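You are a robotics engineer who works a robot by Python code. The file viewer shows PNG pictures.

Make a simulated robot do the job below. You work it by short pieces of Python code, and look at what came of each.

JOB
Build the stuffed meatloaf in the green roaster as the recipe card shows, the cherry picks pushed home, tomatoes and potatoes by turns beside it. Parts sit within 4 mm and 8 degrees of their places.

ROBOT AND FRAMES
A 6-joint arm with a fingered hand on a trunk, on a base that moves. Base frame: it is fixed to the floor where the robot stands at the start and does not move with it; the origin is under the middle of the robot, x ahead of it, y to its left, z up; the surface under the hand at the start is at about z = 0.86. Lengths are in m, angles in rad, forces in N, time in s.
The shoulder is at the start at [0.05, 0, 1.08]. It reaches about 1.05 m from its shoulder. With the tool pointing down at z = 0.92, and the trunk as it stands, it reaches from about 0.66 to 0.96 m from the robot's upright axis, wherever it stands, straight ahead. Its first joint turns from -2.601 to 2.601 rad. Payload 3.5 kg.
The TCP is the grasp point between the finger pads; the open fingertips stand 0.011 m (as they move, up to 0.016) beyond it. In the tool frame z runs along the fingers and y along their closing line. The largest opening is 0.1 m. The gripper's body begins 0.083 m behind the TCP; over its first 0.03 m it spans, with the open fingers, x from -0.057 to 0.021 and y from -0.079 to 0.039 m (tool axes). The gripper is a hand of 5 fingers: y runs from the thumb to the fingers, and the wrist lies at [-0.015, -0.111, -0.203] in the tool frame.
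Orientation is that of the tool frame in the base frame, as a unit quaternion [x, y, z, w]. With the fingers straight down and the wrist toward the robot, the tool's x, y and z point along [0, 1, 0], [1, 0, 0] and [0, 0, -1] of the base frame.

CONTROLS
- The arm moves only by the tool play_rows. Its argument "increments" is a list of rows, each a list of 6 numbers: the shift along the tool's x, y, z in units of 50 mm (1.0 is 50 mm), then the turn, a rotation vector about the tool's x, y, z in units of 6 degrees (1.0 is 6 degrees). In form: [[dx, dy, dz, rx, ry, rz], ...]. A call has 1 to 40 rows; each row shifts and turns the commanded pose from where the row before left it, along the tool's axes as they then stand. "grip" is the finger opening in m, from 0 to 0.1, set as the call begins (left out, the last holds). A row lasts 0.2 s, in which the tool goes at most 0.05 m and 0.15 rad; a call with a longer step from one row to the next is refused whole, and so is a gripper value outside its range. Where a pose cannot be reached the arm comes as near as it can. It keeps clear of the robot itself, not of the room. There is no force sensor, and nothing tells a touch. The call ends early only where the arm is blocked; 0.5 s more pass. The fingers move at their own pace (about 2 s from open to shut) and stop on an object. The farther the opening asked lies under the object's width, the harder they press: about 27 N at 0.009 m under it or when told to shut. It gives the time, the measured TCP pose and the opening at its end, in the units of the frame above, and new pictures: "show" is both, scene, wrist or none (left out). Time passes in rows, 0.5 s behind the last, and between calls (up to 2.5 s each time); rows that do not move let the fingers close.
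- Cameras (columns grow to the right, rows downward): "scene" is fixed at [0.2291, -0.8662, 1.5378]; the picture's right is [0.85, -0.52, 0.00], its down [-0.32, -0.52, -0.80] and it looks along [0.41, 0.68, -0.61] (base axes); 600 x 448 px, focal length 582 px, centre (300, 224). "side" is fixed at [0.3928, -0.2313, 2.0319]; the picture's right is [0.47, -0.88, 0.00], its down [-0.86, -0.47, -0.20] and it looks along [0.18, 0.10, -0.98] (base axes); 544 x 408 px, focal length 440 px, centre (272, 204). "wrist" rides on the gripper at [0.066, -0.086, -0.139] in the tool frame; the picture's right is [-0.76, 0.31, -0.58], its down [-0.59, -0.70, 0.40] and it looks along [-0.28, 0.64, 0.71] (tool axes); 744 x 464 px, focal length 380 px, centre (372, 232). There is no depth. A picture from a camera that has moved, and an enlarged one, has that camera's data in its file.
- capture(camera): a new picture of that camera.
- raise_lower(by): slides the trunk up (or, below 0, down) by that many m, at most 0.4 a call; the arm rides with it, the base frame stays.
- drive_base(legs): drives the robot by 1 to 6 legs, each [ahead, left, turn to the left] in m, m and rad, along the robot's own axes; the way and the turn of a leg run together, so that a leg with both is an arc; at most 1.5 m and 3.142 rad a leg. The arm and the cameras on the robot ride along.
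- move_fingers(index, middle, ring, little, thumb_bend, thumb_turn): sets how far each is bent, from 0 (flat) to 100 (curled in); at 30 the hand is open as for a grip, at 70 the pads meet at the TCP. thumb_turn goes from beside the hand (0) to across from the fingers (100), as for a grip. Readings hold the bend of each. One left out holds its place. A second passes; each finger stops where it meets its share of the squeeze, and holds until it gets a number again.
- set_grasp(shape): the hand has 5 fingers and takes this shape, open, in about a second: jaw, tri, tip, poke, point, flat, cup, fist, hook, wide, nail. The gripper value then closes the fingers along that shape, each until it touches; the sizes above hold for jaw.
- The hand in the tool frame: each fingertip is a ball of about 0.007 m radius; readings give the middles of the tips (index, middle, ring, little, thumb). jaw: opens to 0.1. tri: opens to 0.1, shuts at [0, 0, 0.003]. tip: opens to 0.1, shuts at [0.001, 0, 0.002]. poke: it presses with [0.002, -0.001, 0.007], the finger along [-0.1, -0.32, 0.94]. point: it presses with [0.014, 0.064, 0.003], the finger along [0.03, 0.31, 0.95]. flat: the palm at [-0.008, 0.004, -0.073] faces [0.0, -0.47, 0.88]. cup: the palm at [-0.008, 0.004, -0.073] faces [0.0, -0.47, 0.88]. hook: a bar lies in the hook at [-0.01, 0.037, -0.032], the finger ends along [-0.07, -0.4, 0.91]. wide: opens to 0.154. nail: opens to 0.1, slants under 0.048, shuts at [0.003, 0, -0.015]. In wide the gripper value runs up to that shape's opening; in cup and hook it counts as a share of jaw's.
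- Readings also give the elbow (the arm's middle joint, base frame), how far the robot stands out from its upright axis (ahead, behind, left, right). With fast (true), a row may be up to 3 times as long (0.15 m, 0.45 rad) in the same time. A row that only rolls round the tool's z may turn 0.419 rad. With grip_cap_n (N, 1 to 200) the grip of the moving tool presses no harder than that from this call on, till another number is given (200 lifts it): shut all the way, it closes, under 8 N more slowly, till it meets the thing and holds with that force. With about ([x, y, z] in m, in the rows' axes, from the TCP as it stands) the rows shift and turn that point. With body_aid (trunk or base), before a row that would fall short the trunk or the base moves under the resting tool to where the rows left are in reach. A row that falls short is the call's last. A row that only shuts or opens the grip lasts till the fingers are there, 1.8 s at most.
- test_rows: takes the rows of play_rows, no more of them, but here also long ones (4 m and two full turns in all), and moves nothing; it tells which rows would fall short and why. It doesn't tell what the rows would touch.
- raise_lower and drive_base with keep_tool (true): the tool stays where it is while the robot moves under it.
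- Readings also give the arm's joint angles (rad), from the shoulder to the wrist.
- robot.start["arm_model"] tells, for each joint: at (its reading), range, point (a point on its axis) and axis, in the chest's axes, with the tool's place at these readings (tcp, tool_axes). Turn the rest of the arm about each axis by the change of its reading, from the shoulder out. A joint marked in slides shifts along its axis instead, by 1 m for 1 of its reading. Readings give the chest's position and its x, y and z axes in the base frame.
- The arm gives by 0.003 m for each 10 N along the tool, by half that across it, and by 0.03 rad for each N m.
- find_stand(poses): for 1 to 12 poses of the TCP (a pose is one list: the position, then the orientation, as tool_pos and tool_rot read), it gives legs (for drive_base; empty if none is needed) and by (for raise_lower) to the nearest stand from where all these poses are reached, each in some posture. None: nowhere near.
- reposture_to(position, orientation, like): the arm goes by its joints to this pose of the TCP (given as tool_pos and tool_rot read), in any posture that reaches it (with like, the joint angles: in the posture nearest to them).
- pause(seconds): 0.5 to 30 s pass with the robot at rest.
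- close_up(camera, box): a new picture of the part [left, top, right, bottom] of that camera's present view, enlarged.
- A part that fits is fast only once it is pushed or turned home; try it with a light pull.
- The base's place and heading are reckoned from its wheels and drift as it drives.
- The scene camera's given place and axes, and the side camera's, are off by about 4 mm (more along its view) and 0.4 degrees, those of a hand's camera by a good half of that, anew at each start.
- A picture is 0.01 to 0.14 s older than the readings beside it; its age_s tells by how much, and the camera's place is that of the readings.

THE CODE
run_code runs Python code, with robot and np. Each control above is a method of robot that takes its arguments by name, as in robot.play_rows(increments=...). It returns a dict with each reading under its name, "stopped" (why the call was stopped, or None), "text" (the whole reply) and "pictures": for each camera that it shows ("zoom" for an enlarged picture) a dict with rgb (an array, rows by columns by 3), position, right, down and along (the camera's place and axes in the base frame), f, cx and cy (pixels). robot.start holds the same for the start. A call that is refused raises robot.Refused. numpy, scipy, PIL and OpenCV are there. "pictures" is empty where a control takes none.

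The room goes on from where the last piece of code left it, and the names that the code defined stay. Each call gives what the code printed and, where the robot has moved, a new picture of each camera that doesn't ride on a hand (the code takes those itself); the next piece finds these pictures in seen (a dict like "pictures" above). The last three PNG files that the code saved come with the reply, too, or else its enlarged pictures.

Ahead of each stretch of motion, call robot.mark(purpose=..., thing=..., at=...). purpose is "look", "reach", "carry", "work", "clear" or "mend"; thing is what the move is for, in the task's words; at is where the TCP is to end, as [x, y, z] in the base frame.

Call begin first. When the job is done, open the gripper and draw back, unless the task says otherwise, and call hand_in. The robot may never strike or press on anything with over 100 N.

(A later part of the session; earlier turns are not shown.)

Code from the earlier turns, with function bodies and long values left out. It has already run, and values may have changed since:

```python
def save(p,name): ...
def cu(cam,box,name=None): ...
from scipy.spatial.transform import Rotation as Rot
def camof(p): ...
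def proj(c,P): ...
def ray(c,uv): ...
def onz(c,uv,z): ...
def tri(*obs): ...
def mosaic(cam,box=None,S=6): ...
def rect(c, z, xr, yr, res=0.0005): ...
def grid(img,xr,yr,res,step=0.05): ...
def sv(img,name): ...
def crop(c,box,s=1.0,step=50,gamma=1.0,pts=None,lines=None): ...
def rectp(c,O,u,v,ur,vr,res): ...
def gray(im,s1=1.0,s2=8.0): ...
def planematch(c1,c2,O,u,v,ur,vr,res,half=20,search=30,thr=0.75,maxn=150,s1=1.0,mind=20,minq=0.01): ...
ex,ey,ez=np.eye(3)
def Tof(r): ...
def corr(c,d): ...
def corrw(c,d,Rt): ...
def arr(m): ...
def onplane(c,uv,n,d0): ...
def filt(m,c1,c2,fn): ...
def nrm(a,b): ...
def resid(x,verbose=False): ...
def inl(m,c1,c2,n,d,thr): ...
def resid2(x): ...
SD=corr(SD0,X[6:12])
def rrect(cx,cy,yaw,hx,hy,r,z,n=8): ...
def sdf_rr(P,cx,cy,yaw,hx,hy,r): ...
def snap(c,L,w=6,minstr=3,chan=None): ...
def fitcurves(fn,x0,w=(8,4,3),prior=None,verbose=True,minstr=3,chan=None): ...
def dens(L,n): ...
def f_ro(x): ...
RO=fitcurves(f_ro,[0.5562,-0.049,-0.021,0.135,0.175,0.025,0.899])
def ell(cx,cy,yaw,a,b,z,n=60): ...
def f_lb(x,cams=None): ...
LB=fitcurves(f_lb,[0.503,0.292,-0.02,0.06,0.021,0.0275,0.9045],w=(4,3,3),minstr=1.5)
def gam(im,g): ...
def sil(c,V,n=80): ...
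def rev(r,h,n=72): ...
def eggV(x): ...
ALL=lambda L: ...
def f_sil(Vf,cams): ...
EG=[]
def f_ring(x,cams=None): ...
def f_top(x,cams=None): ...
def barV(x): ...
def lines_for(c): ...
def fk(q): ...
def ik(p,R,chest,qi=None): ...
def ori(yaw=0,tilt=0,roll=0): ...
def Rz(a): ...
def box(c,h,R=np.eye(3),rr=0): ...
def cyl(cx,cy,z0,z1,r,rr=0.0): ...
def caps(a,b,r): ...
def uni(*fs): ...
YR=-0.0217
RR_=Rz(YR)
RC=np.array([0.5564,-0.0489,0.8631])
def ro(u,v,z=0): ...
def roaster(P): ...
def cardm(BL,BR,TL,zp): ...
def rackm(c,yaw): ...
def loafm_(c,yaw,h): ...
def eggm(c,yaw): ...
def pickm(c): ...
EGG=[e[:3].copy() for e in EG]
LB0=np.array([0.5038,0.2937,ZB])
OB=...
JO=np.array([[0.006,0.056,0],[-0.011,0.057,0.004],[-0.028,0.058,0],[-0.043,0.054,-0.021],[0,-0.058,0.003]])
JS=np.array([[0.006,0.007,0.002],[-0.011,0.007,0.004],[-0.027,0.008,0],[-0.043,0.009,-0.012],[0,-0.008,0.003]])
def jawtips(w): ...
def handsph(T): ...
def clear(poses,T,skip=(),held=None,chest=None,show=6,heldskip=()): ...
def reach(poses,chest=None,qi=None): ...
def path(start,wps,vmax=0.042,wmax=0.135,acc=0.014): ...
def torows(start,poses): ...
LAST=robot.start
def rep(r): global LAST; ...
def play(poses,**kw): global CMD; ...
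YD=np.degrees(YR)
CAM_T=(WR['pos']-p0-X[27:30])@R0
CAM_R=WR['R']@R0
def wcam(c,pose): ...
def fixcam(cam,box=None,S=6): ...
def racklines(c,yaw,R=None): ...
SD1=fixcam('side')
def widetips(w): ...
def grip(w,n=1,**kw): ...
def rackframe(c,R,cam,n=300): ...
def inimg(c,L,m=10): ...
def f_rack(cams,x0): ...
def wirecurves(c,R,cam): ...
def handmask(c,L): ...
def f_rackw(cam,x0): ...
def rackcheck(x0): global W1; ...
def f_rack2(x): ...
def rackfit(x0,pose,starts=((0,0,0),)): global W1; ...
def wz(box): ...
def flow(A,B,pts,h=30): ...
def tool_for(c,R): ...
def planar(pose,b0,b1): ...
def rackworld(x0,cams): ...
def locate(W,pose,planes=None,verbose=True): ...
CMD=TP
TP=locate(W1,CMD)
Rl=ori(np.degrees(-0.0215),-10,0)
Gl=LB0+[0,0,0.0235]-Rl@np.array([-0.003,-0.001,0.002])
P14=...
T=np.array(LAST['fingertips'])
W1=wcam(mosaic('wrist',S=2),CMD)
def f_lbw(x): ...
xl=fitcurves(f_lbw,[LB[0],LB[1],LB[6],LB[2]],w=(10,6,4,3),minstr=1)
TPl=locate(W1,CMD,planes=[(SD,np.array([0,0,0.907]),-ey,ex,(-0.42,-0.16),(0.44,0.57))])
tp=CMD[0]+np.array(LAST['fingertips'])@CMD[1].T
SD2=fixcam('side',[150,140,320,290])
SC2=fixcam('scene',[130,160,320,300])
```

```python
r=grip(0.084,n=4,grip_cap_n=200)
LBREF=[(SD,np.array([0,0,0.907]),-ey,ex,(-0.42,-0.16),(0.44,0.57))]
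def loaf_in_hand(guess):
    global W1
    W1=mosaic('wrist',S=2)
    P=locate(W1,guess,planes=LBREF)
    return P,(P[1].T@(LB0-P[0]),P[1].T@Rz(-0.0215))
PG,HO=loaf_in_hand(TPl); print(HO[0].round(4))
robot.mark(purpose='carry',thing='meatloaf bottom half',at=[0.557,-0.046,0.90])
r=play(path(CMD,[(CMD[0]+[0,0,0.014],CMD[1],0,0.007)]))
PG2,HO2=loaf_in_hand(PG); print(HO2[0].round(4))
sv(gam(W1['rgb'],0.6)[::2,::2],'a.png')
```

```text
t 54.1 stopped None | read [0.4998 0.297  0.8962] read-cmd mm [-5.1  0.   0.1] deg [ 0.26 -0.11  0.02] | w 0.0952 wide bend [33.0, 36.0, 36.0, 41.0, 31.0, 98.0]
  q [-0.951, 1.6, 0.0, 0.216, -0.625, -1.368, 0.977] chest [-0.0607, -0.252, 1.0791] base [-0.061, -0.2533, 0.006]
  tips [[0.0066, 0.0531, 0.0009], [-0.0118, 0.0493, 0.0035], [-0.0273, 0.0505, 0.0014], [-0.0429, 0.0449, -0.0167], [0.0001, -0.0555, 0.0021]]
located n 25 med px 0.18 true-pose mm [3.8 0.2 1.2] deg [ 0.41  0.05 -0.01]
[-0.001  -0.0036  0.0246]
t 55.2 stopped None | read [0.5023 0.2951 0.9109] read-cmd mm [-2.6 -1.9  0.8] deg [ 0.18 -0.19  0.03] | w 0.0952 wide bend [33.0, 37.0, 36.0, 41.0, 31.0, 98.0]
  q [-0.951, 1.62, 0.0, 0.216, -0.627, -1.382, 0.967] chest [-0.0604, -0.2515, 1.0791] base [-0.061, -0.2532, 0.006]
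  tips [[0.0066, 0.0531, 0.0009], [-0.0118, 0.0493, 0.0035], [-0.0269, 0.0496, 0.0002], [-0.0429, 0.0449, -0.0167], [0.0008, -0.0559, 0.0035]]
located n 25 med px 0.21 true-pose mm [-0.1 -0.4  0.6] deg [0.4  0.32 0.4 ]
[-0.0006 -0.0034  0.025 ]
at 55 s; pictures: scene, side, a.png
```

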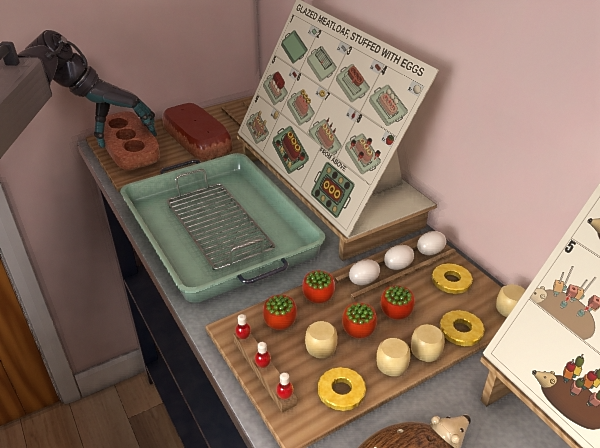

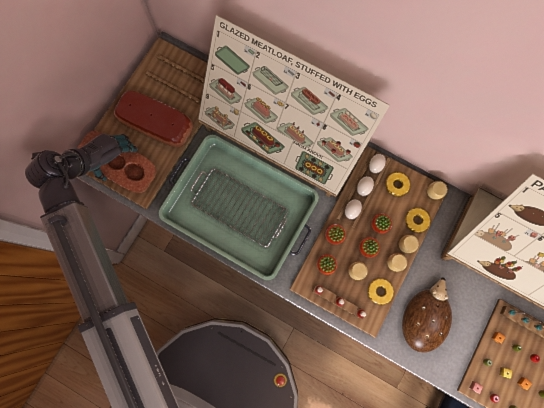

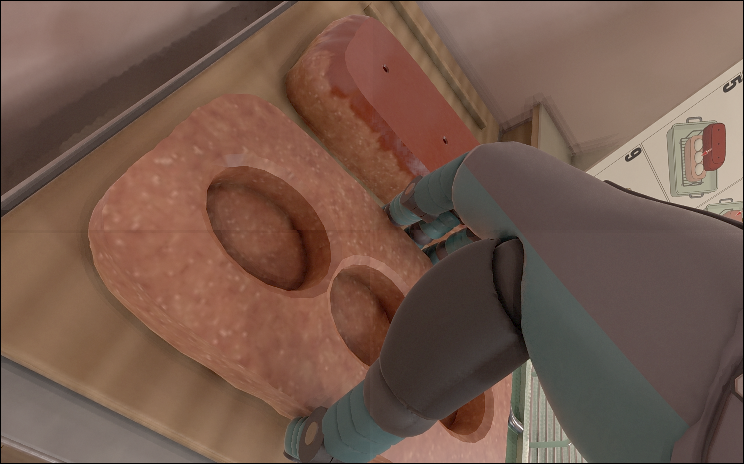

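```python
HO=HO2; OB.pop('loafB')
lp=np.vstack([dens(rrect(0,0,0,0.0485,0.1085,0.025,z),60) for z in(0,0.018,0.036)]); HELD=HO[0]+lp@HO[1].T
ZR=0.8631+0.0133; LBT=np.array([0.5562,-0.0489,ZR])
w1=tool_for([0.502,0.285,0.942],RR_); w2=tool_for(LBT+[0,0,0.066],RR_); w3=tool_for(LBT+[0,0,0.03],RR_); w4=tool_for(LBT+[0,0,0.006],RR_)
P15=path(CMD,[(*w1,0.04,0.025),(*w2,0.03,0.04),(*w3,0.01,0.02),(*w4,0,0.012)],acc=0.009)
T=np.array(LAST['fingertips']); print(len(P15),clear(P15,T,held=HELD)); print(reach(P15))
r=play(P15)
PG,HO=loaf_in_hand(PG2)
TP=locate(W1,CMD)
def held_world(TP): 
    c=TP[0]+TP[1]@HO[0]; R=TP[1]@HO[1]; return c,R
c_,R_=held_world(TP); print('loaf-target',((c_-LBT)*1000).round(1),np.degrees(Rot.from_matrix(R_@RR_.T).as_rotvec()).round(2))
SD2=fixcam('side',[170,145,310,265]); SC2=fixcam('scene',[150,150,300,290])
def socklines(c,R): return [c+ell(0,k*0.0601,0,0.0209,0.0278,0.033)@R.T for k in(-1,0,1)]
sv(crop(SD2,[0,0,840,720],1.3,step=0,gamma=0.7,lines=socklines(c_,R_)+racklines(RC,YR)[:1]),'b.png')
sv(crop(SC2,[0,0,900,840],1.2,step=0,gamma=0.7,lines=socklines(c_,R_)),'c.png')
```

```text
18 H:rack 6.0 (held@17); H:boardL 18.4 (held@0); H:roaster 19.3 (held@17); rack 19.8 (th@17); H:counter 23.0 (held@17); H:rhandles 30.7 (held@1)
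qmin [-0.96  1.62  0.03 -0.63 -1.43  0.47] qmax [-0.46  1.74  0.22 -0.43 -1.13  0.96] dq [0.06 0.04 0.02 0.03 0.03 0.06]
t 59.3 stopped None | read [ 0.5589 -0.0462  0.9086] read-cmd mm [-0.9 -1.9  1.6] deg [-0.28 -0.33  0.18] | w 0.0951 wide bend [33.0, 37.0, 37.0, 41.0, 27.0, 98.0]
  q [-0.452, 1.63, 0.0, 0.031, -0.445, -1.129, 0.503] chest [-0.0599, -0.2514, 1.0804] base [-0.061, -0.2532, 0.006]
  tips [[0.0066, 0.0522, 0.0013], [-0.011, 0.0482, 0.0033], [-0.0269, 0.0496, 0.0002], [-0.0429, 0.0449, -0.0167], [0.0008, -0.0568, 0.0028]]
located n 21 med px 0.2 true-pose mm [0.7 0.1 0.6] deg [ 0.9  -0.46  0.17]
located n 53 med px 0.05 true-pose mm [ 0.7  0.1 -0.7] deg [-0.14 -0.1   0.04]
loaf-target [-0.2 -0.4  4.9] [-1.04  0.36 -0.13]
at 59 s; pictures: scene, side, b.png, c.png
```

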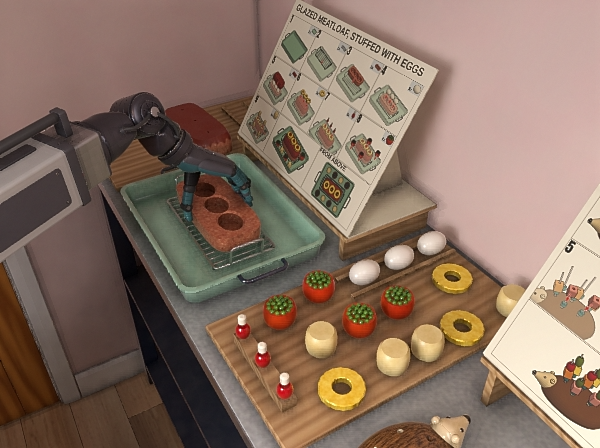

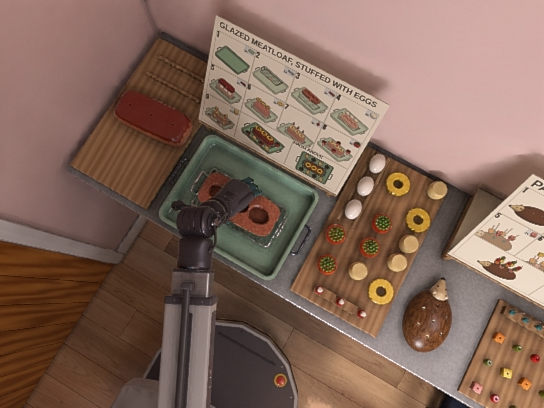

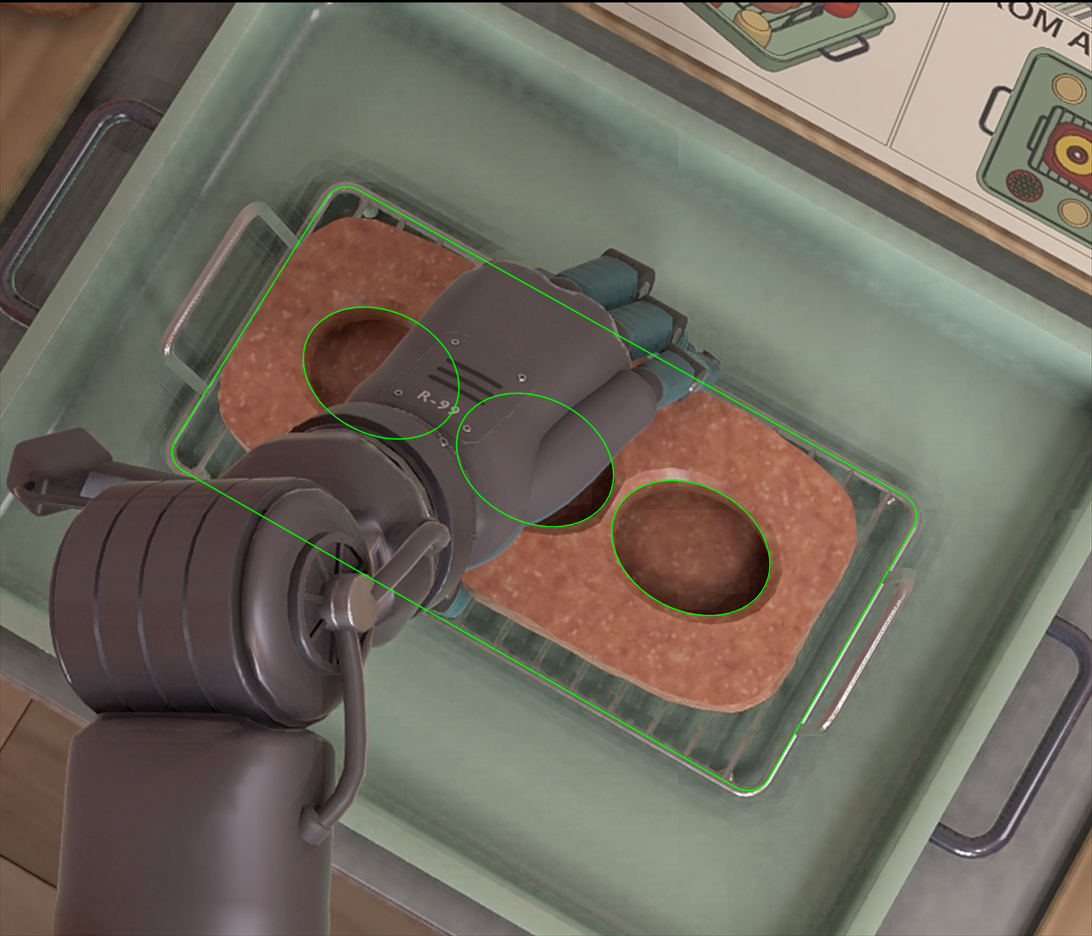

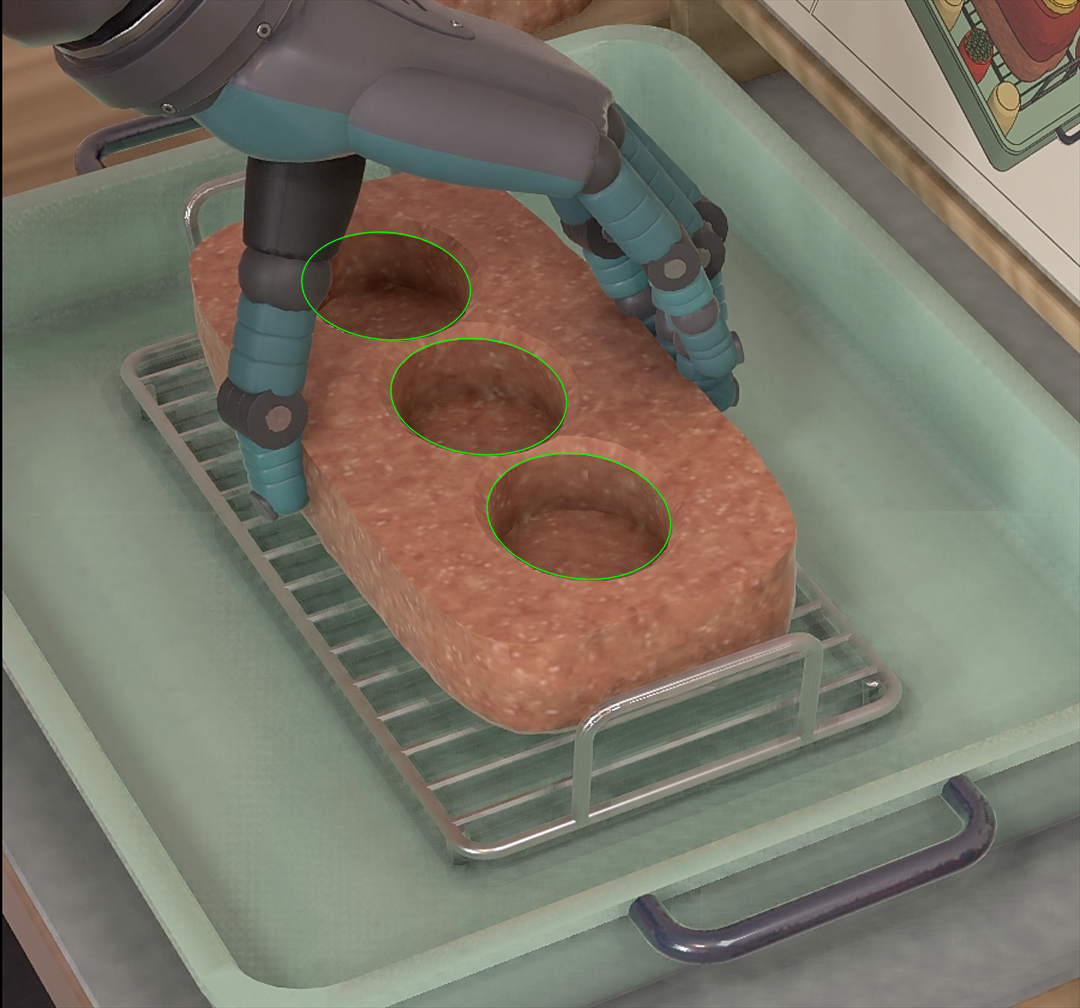

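```python
CMD=(TP[0],TP[1])
w=tool_for(LBT+[0,0,-0.0005],RR_)
r=play(path(CMD,[(*w,0,0.004)]))
PG,HO=loaf_in_hand(PG); TP=locate(W1,CMD)
c_,R_=held_world(TP); e=c_-LBT; print('loaf-target',(e*1000).round(1),np.degrees(Rot.from_matrix(R_@RR_.T).as_rotvec()).round(2))
if np.hypot(e[0],e[1])<0.0016 and e[2]<0.0015:
    robot.mark(purpose='clear',thing='meatloaf bottom half',at=[float(v) for v in CMD[0]])
    r=grip(0.112)
    SD2=fixcam('side',[170,145,310,265]); SC2=fixcam('scene',[150,150,300,290])
    x0=np.r_[LBT[0],LBT[1],YR,LB[3:6],ZR+0.033]
    LB2=fitcurves(lambda x:f_lb(np.r_[x[:3],LB[3:6],x[3]],cams=(SD2,SC2)),x0[[0,1,2,6]],w=(4,3,3),minstr=1.5)
    sv(crop(SC2,[0,0,900,840],1.2,step=0,gamma=0.7,lines=socklines(LBT,RR_)),'c.png')
```

```text
t 60.0 stopped None | read [ 0.558  -0.0454  0.9018] read-cmd mm [-2.5 -1.2  0.7] deg [0.04 0.04 0.09] | w 0.0951 wide bend [33.0, 37.0, 37.0, 41.0, 27.0, 98.0]
  q [-0.449, 1.621, 0.0, 0.03, -0.433, -1.11, 0.51] chest [-0.06, -0.2514, 1.0804] base [-0.061, -0.2532, 0.006]
  tips [[0.0066, 0.0522, 0.0013], [-0.011, 0.0482, 0.0033], [-0.0269, 0.0496, 0.0002], [-0.0429, 0.0449, -0.0167], [0.0002, -0.0569, 0.0028]]
located n 20 med px 0.14 true-pose mm [ 0.1  0.2 -0.1] deg [-0.06 -0.08 -0.13]
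located n 52 med px 0.04 true-pose mm [-0.3  0.9  0.5] deg [-0.06  0.1  -0.13]
loaf-target [-0.4  0.7  0.1] [-0.    0.17  0.  ]
t 61.6 stopped None | read [ 0.5581 -0.045   0.9017] read-cmd mm [-2.4 -0.8  0.6] deg [0.04 0.04 0.09] | w 0.1121 wide bend [27.0, 27.0, 26.0, 23.0, 4.0, 99.0]
  q [-0.449, 1.621, 0.0, 0.03, -0.433, -1.11, 0.51] chest [-0.0603, -0.2515, 1.0804] base [-0.061, -0.2532, 0.006]
  tips [[0.0051, 0.0604, -0.0034], [-0.0108, 0.0631, 0.0006], [-0.0266, 0.0635, -0.0029], [-0.0435, 0.0589, -0.0239], [0.0008, -0.0637, 0.0001]]
fit [ 0.5559 -0.0484 -0.021   0.9092] n 294 med 0.25
at 62 s; pictures: scene, side, c.png
```

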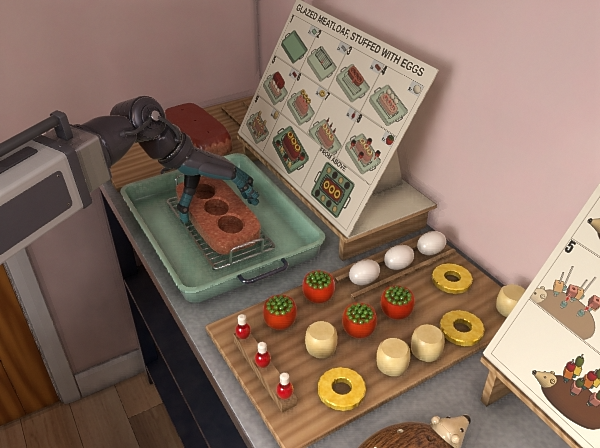

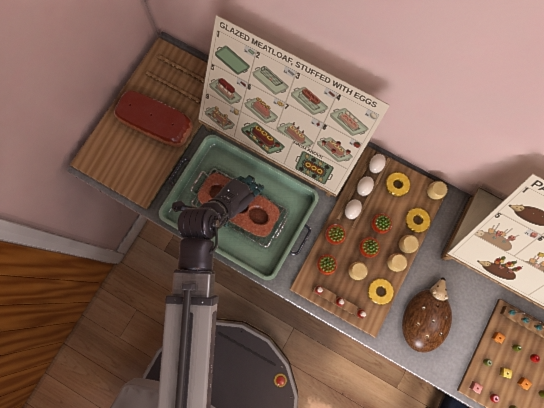

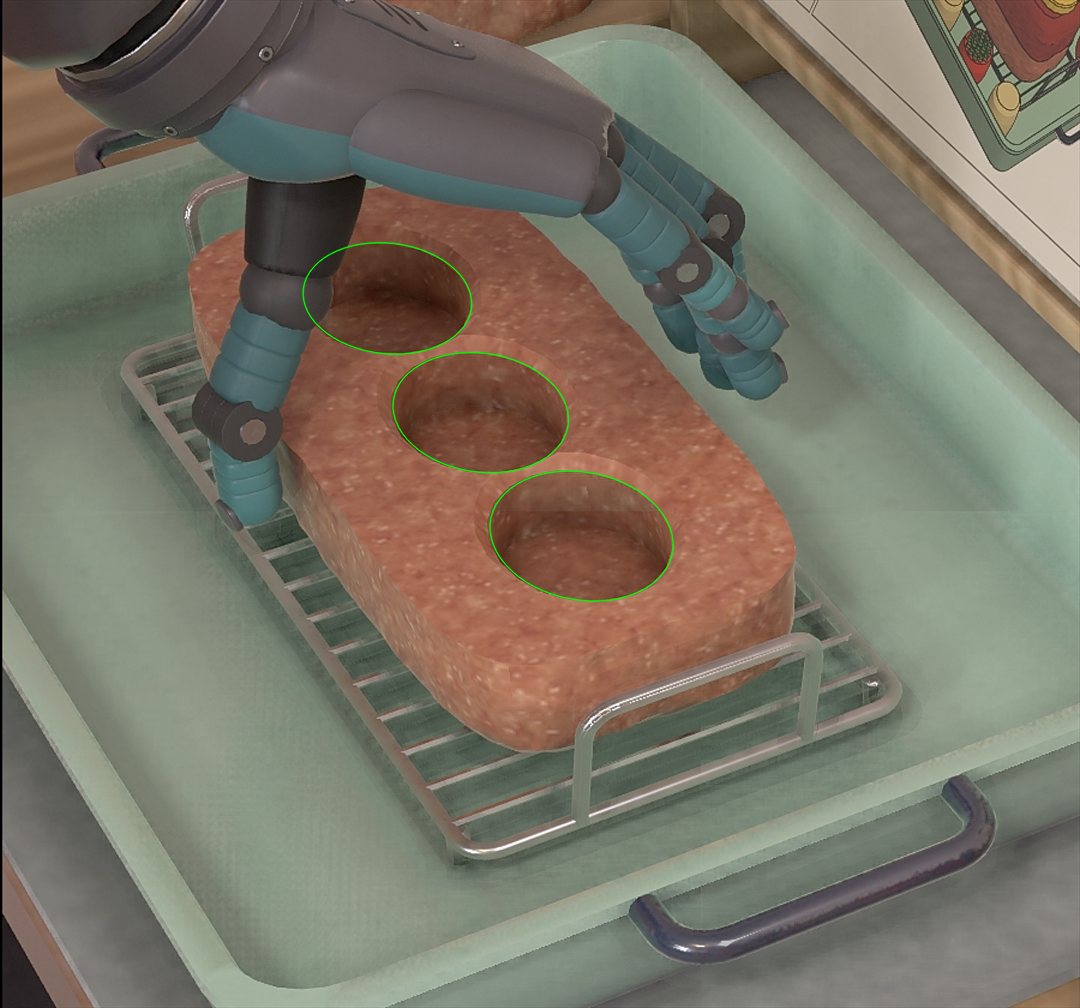

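```python
def jawtips(w):
    s=w/0.1; T=JS+(JO-JS)*s; T[:,2]+=0.001*4*s*(1-s); return T
LBP=np.array([LB2[0],LB2[1],LB2[3]-0.033]); YL=LB2[2]; OB['loafB']=loafm_(LBP,YL,0.036)
SOCK=[LBP+Rz(YL)@[0,k*0.0601,0.036] for k in(1,0,-1)]
CMD=(CMD[0]+[-0.0006,0.0005,0.0001],CMD[1])
def egg_grasp(i,tilt,roll=0):
    R=ori(90-0.46,tilt,roll); return EGG[i]+[0,0,0.003]-R@np.array([-0.002,-0.0003,0.0035]),R
Ge,Re=egg_grasp(0,-10)
Pa=path(CMD,[(CMD[0]+[0,0,0.045],CMD[1],0,0.025)])
print(len(Pa),clear(Pa,np.array(LAST['fingertips'])))
Pb=path(Pa[-1],[([0.585,-0.20,0.985],ori(40,-10),0.08),(Ge+[-0.02,-0.012,0.075],Re,0.04),(Ge+[0,0,0.03],Re,0.012,0.025),(Ge,Re,0,0.012)])
print(len(Pb),clear(Pb,jawtips(0.056))); print(clear(Pb[:8],jawtips(0.1))); print(reach(Pb))
for i,t in((1,-12),(2,-22)):
    g=egg_grasp(i,t); print(i,clear([g],jawtips(0.056),skip=['egg0','egg1'][:i]),reach([g]))
```

```text
4 loafB 3.8 (th@0); rack 23.0 (th@0); roaster 36.3 (th@0); counter 40.0 (th@0); card 65.7 (rf@0); rhandles 152.6 (cam@0)
18 card -0.4 (rf@17); tom3 7.1 (th@17); egg0 7.9 (ff@17); rails 11.2 (th@17); boardR 14.2 (th@17); loafB 23.9 (th@0)
loafB 26.2 (th@0); rack 46.6 (th@4); card 56.0 (rf@7); tom1 68.7 (th@7); roaster 68.7 (th@5); rhandles 69.6 (th@6)
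qmin [-0.44  1.6   0.01 -0.4  -1.68 -1.86] qmax [ 0.27  1.77  0.22  0.67 -1.09  0.43] dq [0.09 0.03 0.03 0.15 0.09 0.25]
1 card 1.7 (mf@0); egg1 7.9 (ff@0); rails 11.2 (th@0); boardR 14.1 (th@0); counter 25.9 (th@0); egg2 27.0 (lf@0) qmin [ 0.24  1.59  0.28  0.67 -1.56 -1.86] qmax [ 0.24  1.59  0.28  0.67 -1.56 -1.86] dq 
2 card 0.8 (mf@0); egg2 7.8 (ff@0); ring2 8.1 (th@0); rails 10.7 (ff@0); boardR 13.8 (th@0); wall 21.9 (lf@0) qmin [ 0.23  1.58  0.32  0.72 -1.42 -1.97] qmax [ 0.23  1.58  0.32  0.72 -1.42 -1.97] dq
at 62 s; pictures: none, as the robot has not moved
```

```python
Ge,Re=egg_grasp(0,-10,-8)
Pb=path(Pa[-1],[([0.585,-0.20,0.985],ori(40,-10,-3),0.08),(Ge+[-0.02,-0.016,0.08],Re,0.04),(Ge+[0,-0.002,0.035],Re,0,0.02)])
print(len(Pb),clear(Pb+[(Ge,Re)],jawtips(0.052))); print(reach(Pb))
r=play(Pa)
robot.mark(purpose='reach',thing='egg',at=[float(v) for v in Ge])
r=play(Pb,grip=0.052,grip_cap_n=8)
W1=wcam(mosaic('wrist',S=2),CMD)
def handlines(pose,T,c,names=('ff','mf','rf','lf','th')):
    C,rr,nm=handsph(T); o=[]
    for P,r_,n_ in zip(pose[0]+C@pose[1].T,rr,nm):
        if n_ in names:
            t=np.linspace(0,2*np.pi,16); o.append(P+r_*(np.outer(np.cos(t),c['R'][0])+np.outer(np.sin(t),c['R'][1])))
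    return o
T=np.array(LAST['fingertips']); tp=CMD[0]+T@CMD[1].T
sv(crop(W1,[0,0,1488,928],0.8,step=0,gamma=0.7,lines=[sil(W1,eggV(e)) for e in EG],pts=tp),'a.png')
SD2=fixcam('side',[310,160,400,250]); sv(crop(SD2,[0,0,540,540],2,step=0,gamma=0.6,lines=handlines(CMD,T,SD2,('mf','rf'))),'b.png')
SC2=fixcam('scene',[290,150,440,300]); sv(crop(SC2,[0,0,900,900],1.2,step=0,gamma=0.7,pts=tp),'c.png')
```

```text
16 tom3 5.0 (th@16); egg0 5.9 (th@16); rails 6.0 (th@16); card 7.1 (rf@16); boardR 9.5 (th@16); counter 21.3 (th@16)
qmin [-0.44  1.62  0.   -0.4  -1.72 -1.86] qmax [ 0.31  1.76  0.23  0.8  -1.06  0.43] dq [0.09 0.03 0.03 0.16 0.1  0.26]
t 62.9 stopped None | read [ 0.5581 -0.0462  0.9473] read-cmd mm [-1.8 -2.5  1.1] deg [0.04 0.04 0.09] | w 0.1109 wide bend [27.0, 27.0, 26.0, 23.0, 6.0, 99.0]
  q [-0.447, 1.709, 0.0, 0.033, -0.415, -1.19, 0.468] chest [-0.0603, -0.2515, 1.0804] base [-0.061, -0.2532, 0.006]
  tips [[0.0051, 0.0604, -0.0034], [-0.0108, 0.0631, 0.0006], [-0.0266, 0.0635, -0.0029], [-0.0435, 0.0589, -0.0239], [0.0006, -0.0639, 0.0001]]
t 66.5 stopped None | read [ 0.6882 -0.3235  0.9324] read-cmd mm [-2.  -2.6  0.6] deg [0.21 0.37 0.03] | w 0.0524 wide bend [49.0, 49.0, 49.0, 50.0, 49.0, 100.0]
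  q [0.304, 1.621, 0.0, 0.232, 0.805, -1.695, -1.857] chest [-0.0603, -0.2535, 1.0788] base [-0.061, -0.2532, 0.006]
  tips [[0.0063, 0.0328, 0.0046], [-0.0105, 0.033, 0.0039], [-0.0264, 0.0341, 0.001], [-0.0417, 0.0342, -0.0132], [0.0004, -0.0338, 0.0039]]
at 67 s; pictures: scene, side, a.png, b.png, c.png
```

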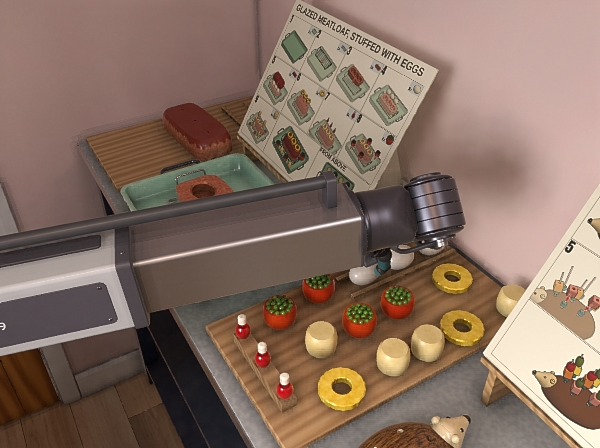

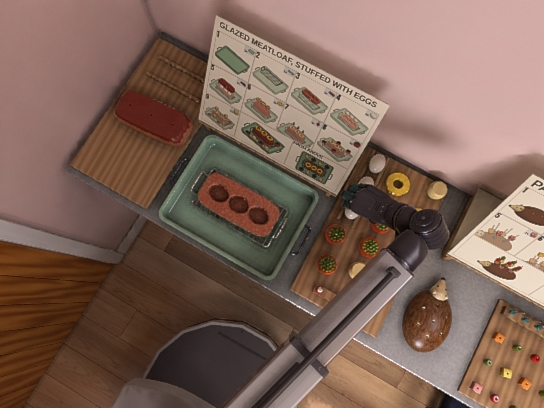

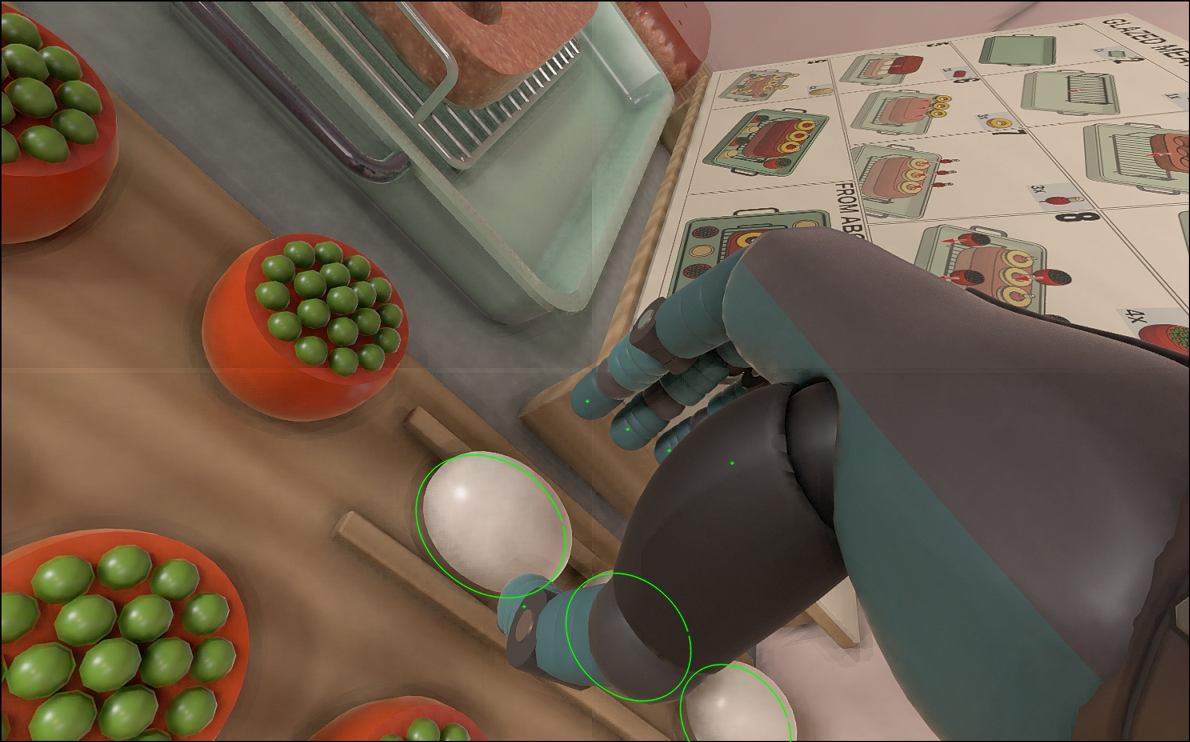

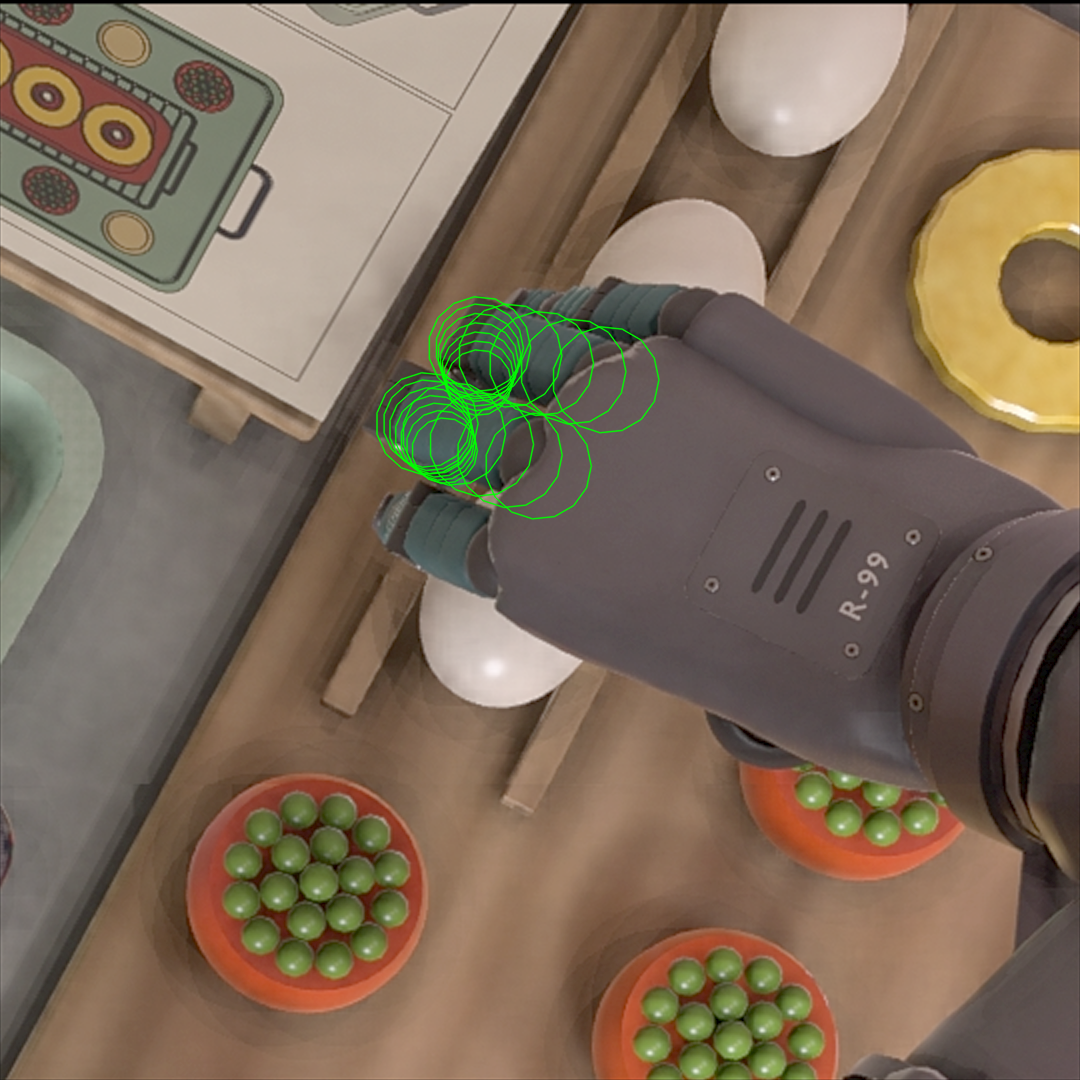

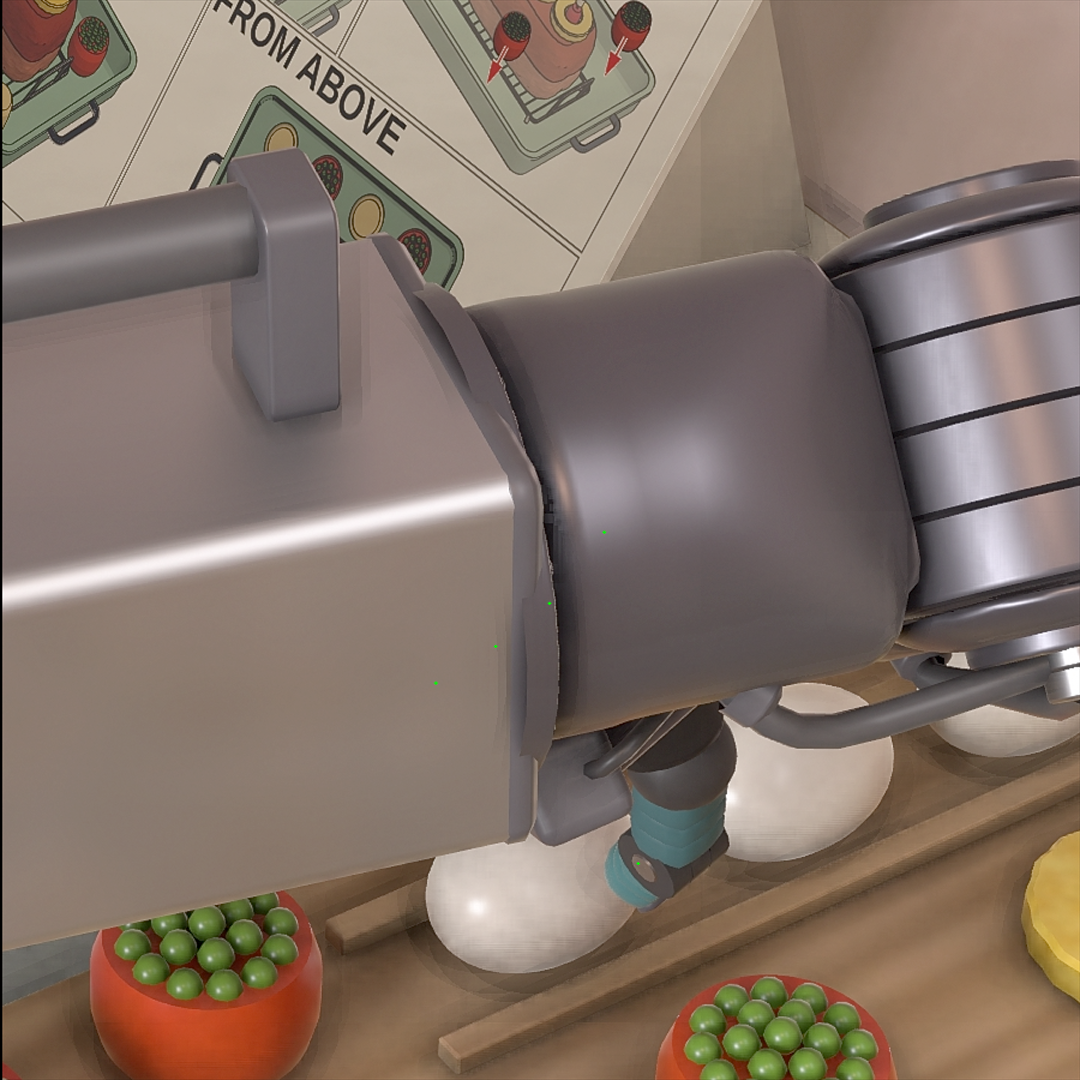

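```python
TP=locate(W1,CMD)
Wt=wcam(W1,TP)
def eggfit(cams,c0,yaw0,w=(10,6,4,3),pw=0.004,masks=None):
    x0=np.r_[c0,yaw0,0]
    def Vf(x): return eggV(np.r_[x,0.0276,0.0199,0])
    L0=[sil(c,Vf(x0)) for c in cams]
    def f(x):
        V=Vf(x); return [(c,sil(c,V),inimg(c,l)&(masks[k](c,l) if masks and masks[k] else True)) for k,(c,l) in enumerate(zip(cams,L0))]
    return fitcurves(f,x0,w=w,prior=lambda x:np.r_[(x[:3]-x0[:3])/pw,(x[3:]-x0[3:])/0.1]*0.5,minstr=2)
xe=eggfit((Wt,),EGG[0],-0.008); print((xe[:3]-EGG[0])*1000)
SD3=fixcam('side',[150,130,330,290])
sv(crop(SD3,[0,0,1080,960],1.1,step=0,gamma=0.8,lines=socklines(LBP,Rz(YL))+racklines(RC,YR)[:1]+[rrect(*RO)]),'a.png')
```

```text
located n 200 med px 0.05 true-pose mm [-0.8 -1.8 -1.4] deg [ 0.18  0.28 -0.11]
fit [ 0.6928 -0.3187  0.8907 -0.0079 -0.0085] n 82 med 0.25
[0.01523023 0.04587036 0.00292731]
at 67 s; pictures: a.png
```

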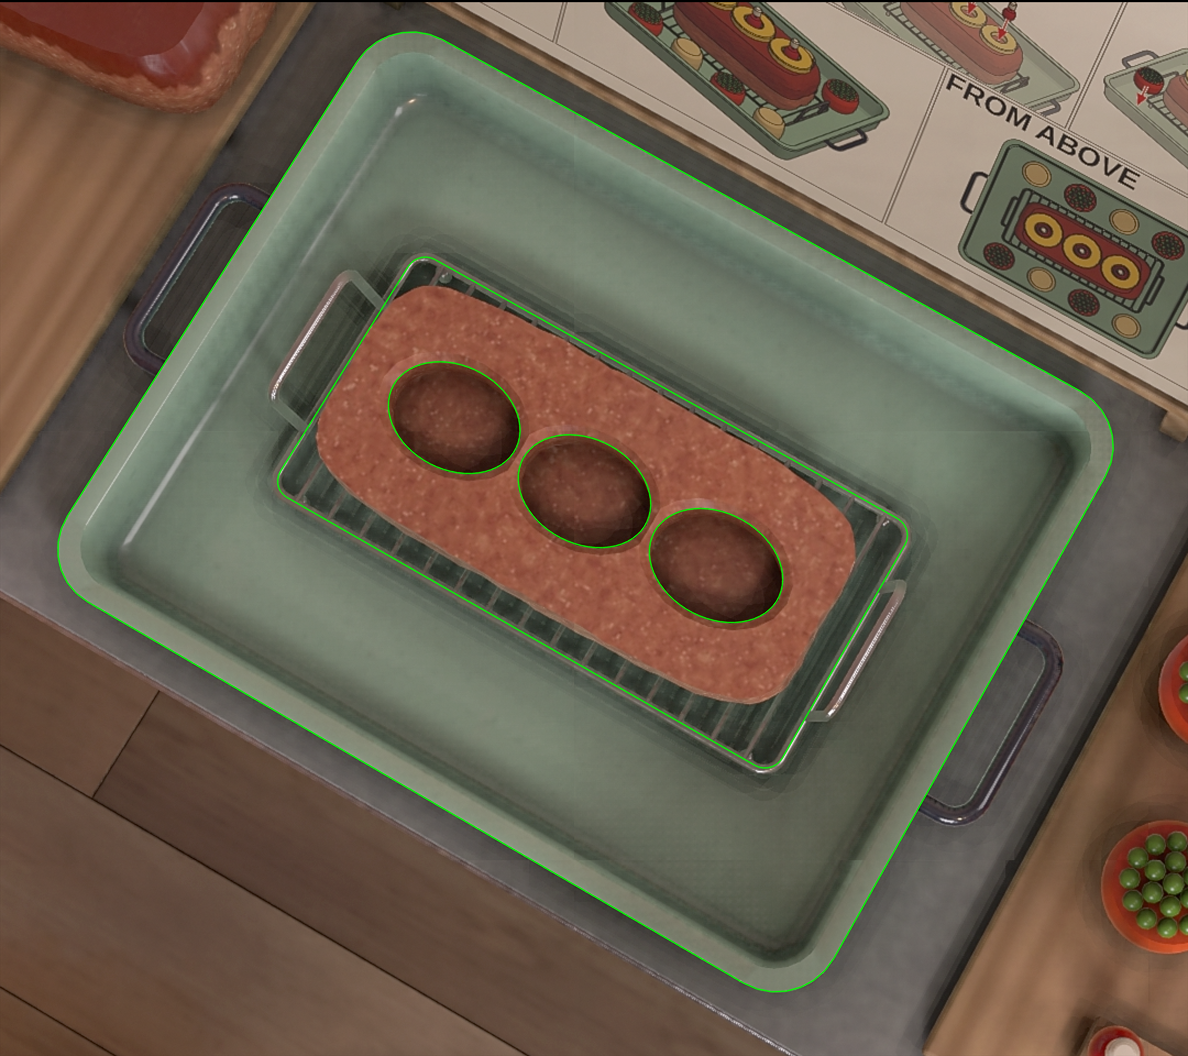

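```python
def setfix(TP):
    global ERR
    ERR=(TP[0]-CMD[0],TP[1]@CMD[1].T)
def fx(p,R): return (np.array(p)-ERR[0],ERR[1].T@R)
def tru(pose): return (pose[0]+ERR[0],ERR[1]@pose[1])
setfix(TP)
def egg_grasp(i,tilt,roll=0):
    R=ori(90-0.46,tilt,roll); return EGG[i]+[0,0,0.003]-R@np.array([-0.002,-0.0003,0.004]),R
Ge,Re=egg_grasp(0,-4,-8)
P=path(CMD,[(*fx(Ge+[0,-0.001,0.018],Re),0.008,0.014),(*fx(Ge+[0,-0.0005,0],Re),0,0.009)])
T=np.array(LAST['fingertips']); print(len(P),clear([tru(q) for q in P],T))
r=play(P)
r=grip(0.028,n=3)
W1=mosaic('wrist',S=2); TP=locate(W1,tru(CMD)); Wt=wcam(W1,TP)
def thumbmask(c,L):
    T=np.array(LAST['fingertips']); C,rr,nm=handsph(T); pose=(c['pos']-CAM_R.T.dot(c['R']).T@CAM_T,c['R'].T@CAM_R)
    P=pose[0]+C@pose[1].T; d=L-c['pos']; dist=np.linalg.norm(d,axis=1); d=d/dist[:,None]; ok=np.ones(len(L),bool)
    for p_,r_,n_ in zip(P,rr,nm):
        if n_ in('cam','wrist','cuff'): continue
        t=d@(p_-c['pos']); dd=np.linalg.norm(p_-c['pos']-t[:,None]*d,axis=1); ok&=~((dd<r_+0.003)&(t<dist+0.004))
    return ok
xe=eggfit((Wt,),EGG[0],-0.008,masks=[thumbmask]); print((xe[:3]-EGG[0])*1000)
tp=TP[0]+np.array(LAST['fingertips'])@TP[1].T; print((tp-xe[:3]).round(4))
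sv(crop(Wt,[400,300,1100,928],1.3,step=0,gamma=0.7,lines=[sil(Wt,eggV(np.r_[xe,0.0276,0.0199,0]))],pts=tp),'a.png')
```

```text
5 tom3 4.5 (th@4); egg0 6.0 (ff@4); rails 6.9 (th@4); card 7.6 (rf@4); boardR 10.3 (th@4); counter 22.1 (th@4)
t 67.8 stopped None | read [ 0.6892 -0.3208  0.9005] read-cmd mm [-2.1 -3.1  1.5] deg [ 0.35 -0.15 -0.3 ] | w 0.0524 wide bend [49.0, 49.0, 49.0, 50.0, 49.0, 100.0]
  q [0.293, 1.58, 0.0, 0.25, 0.782, -1.719, -1.815] chest [-0.0602, -0.2535, 1.0788] base [-0.061, -0.2532, 0.006]
  tips [[0.0063, 0.0328, 0.0046], [-0.0105, 0.033, 0.0039], [-0.0264, 0.0341, 0.001], [-0.0417, 0.0342, -0.0132], [0.0004, -0.0338, 0.0039]]
t 70.3 stopped None | read [ 0.689  -0.3208  0.901 ] read-cmd mm [-2.3 -3.1  2. ] deg [ 0.35 -0.16 -0.19] | w 0.0321 wide bend [57.0, 59.0, 64.0, 65.0, 55.0, 100.0]
  q [0.293, 1.58, 0.0, 0.25, 0.782, -1.719, -1.815] chest [-0.0605, -0.2534, 1.0788] base [-0.061, -0.2532, 0.006]
  tips [[0.0064, 0.0225, 0.0035], [-0.0114, 0.0212, 0.0034], [-0.027, 0.015, 0.0014], [-0.0428, 0.0166, -0.0118], [0.0, -0.0262, 0.002]]
located n 186 med px 0.05 true-pose mm [ 0.8 -0.5  1.8] deg [ 0.05 -0.45 -0.16]
fit [ 0.6925 -0.3197  0.8902  0.1095  0.1219] n 44 med 0.26
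[-0.21804453 -0.91503985 -0.47336285]
[[-0.0073  0.0225  0.0083]
 [ 0.0104  0.021   0.0096]
 [ 0.0258  0.0144  0.0119]
 [ 0.0405  0.014   0.0264]
 [-0.0011 -0.026   0.0035]]
at 70 s; pictures: scene, side, a.png
```

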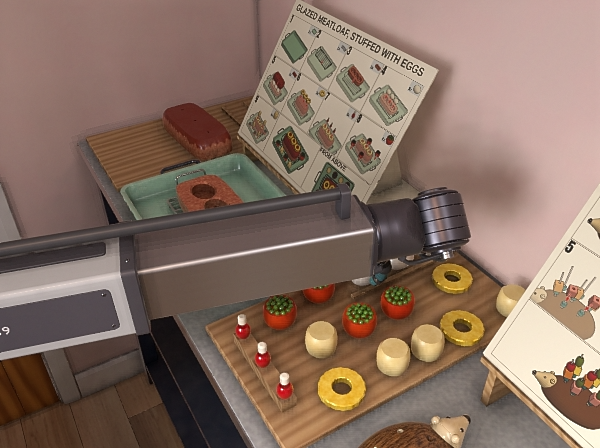

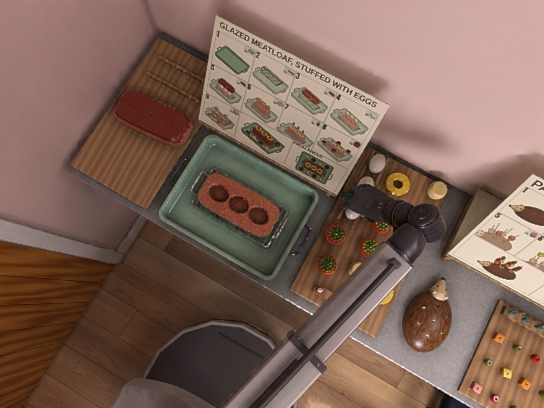

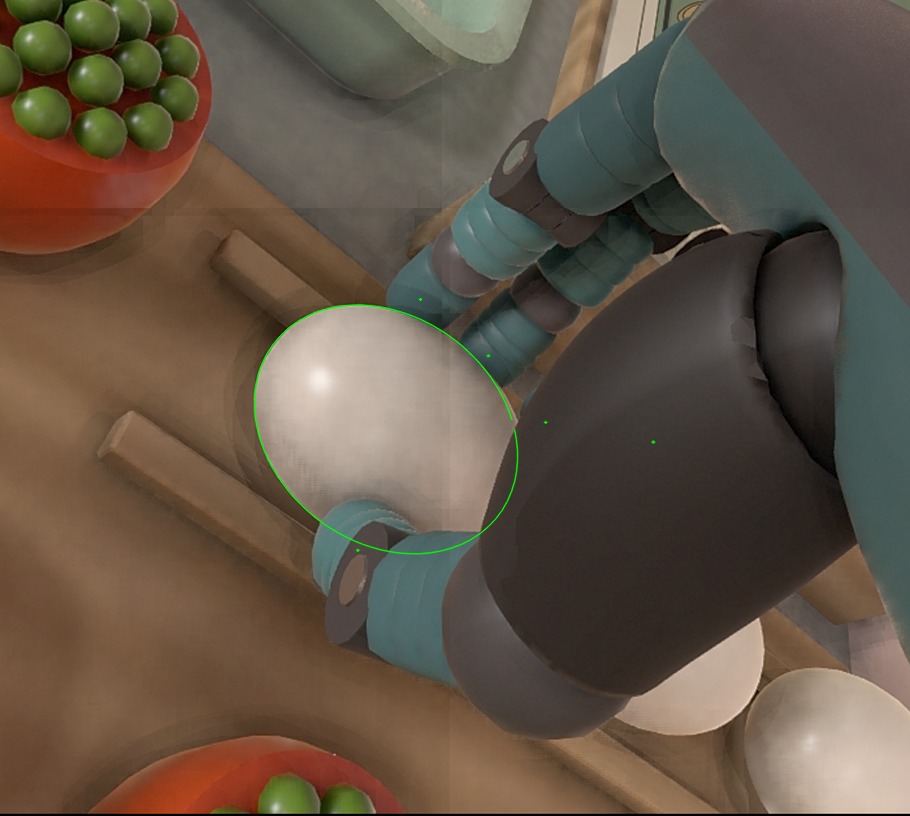

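```python
def egg_in_hand(TP,guess):
    Wt=wcam(W1,TP); c0=TP[0]+TP[1]@guess[0]; ax=TP[1]@guess[1]
    xe=eggfit((Wt,),c0,np.arctan2(ax[1],ax[0]),masks=[thumbmask])
    ax=Rot.from_euler('yz',[xe[4],xe[3]]).as_matrix()[:,0]
    tp=TP[0]+np.array(LAST['fingertips'])@TP[1].T
    sv(crop(Wt,[400,300,1100,928],1.3,step=0,gamma=0.7,lines=[sil(Wt,eggV(np.r_[xe,0.0276,0.0199,0]))],pts=tp),'a.png')
    o=(TP[1].T@(xe[:3]-TP[0]),TP[1].T@ax); print('egg in hand',o[0].round(4),o[1].round(3)); return o
EH=(TP[1].T@(xe[:3]-TP[0]),TP[1].T@ex); print(EH[0].round(4))
setfix(TP)
robot.mark(purpose='carry',thing='egg',at=[float(v) for v in SOCK[0]+[0,0,0.012]])
r=play(path(CMD,[(CMD[0]+[0,-0.001,0.011],CMD[1],0,0.005)]))
W1=mosaic('wrist',S=2); TP=locate(W1,tru(CMD)); EH=egg_in_hand(TP,EH)
```

```text
[-0.0005 -0.001   0.0091]
t 71.2 stopped None | read [ 0.6898 -0.3218  0.9106] read-cmd mm [-1.5 -3.1  0.6] deg [ 0.35 -0.16 -0.19] | w 0.0315 wide bend [57.0, 59.0, 64.0, 65.0, 55.0, 100.0]
  q [0.293, 1.593, 0.0, 0.25, 0.782, -1.73, -1.806] chest [-0.0602, -0.2535, 1.0788] base [-0.061, -0.2532, 0.006]
  tips [[0.0064, 0.0225, 0.0035], [-0.0114, 0.0212, 0.0034], [-0.027, 0.015, 0.0014], [-0.0428, 0.0166, -0.0118], [0.0, -0.0262, 0.002]]
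located n 197 med px 0.06 true-pose mm [ 0.3  0.1 -0.6] deg [-0.04  0.01  0.02]
fit [ 0.6931 -0.321   0.9005  0.072   0.0748] n 47 med 0.25
egg in hand [-0.0008 -0.0013  0.0093] [-0.985  0.06   0.162]
at 71 s; pictures: scene, side, a.png
```

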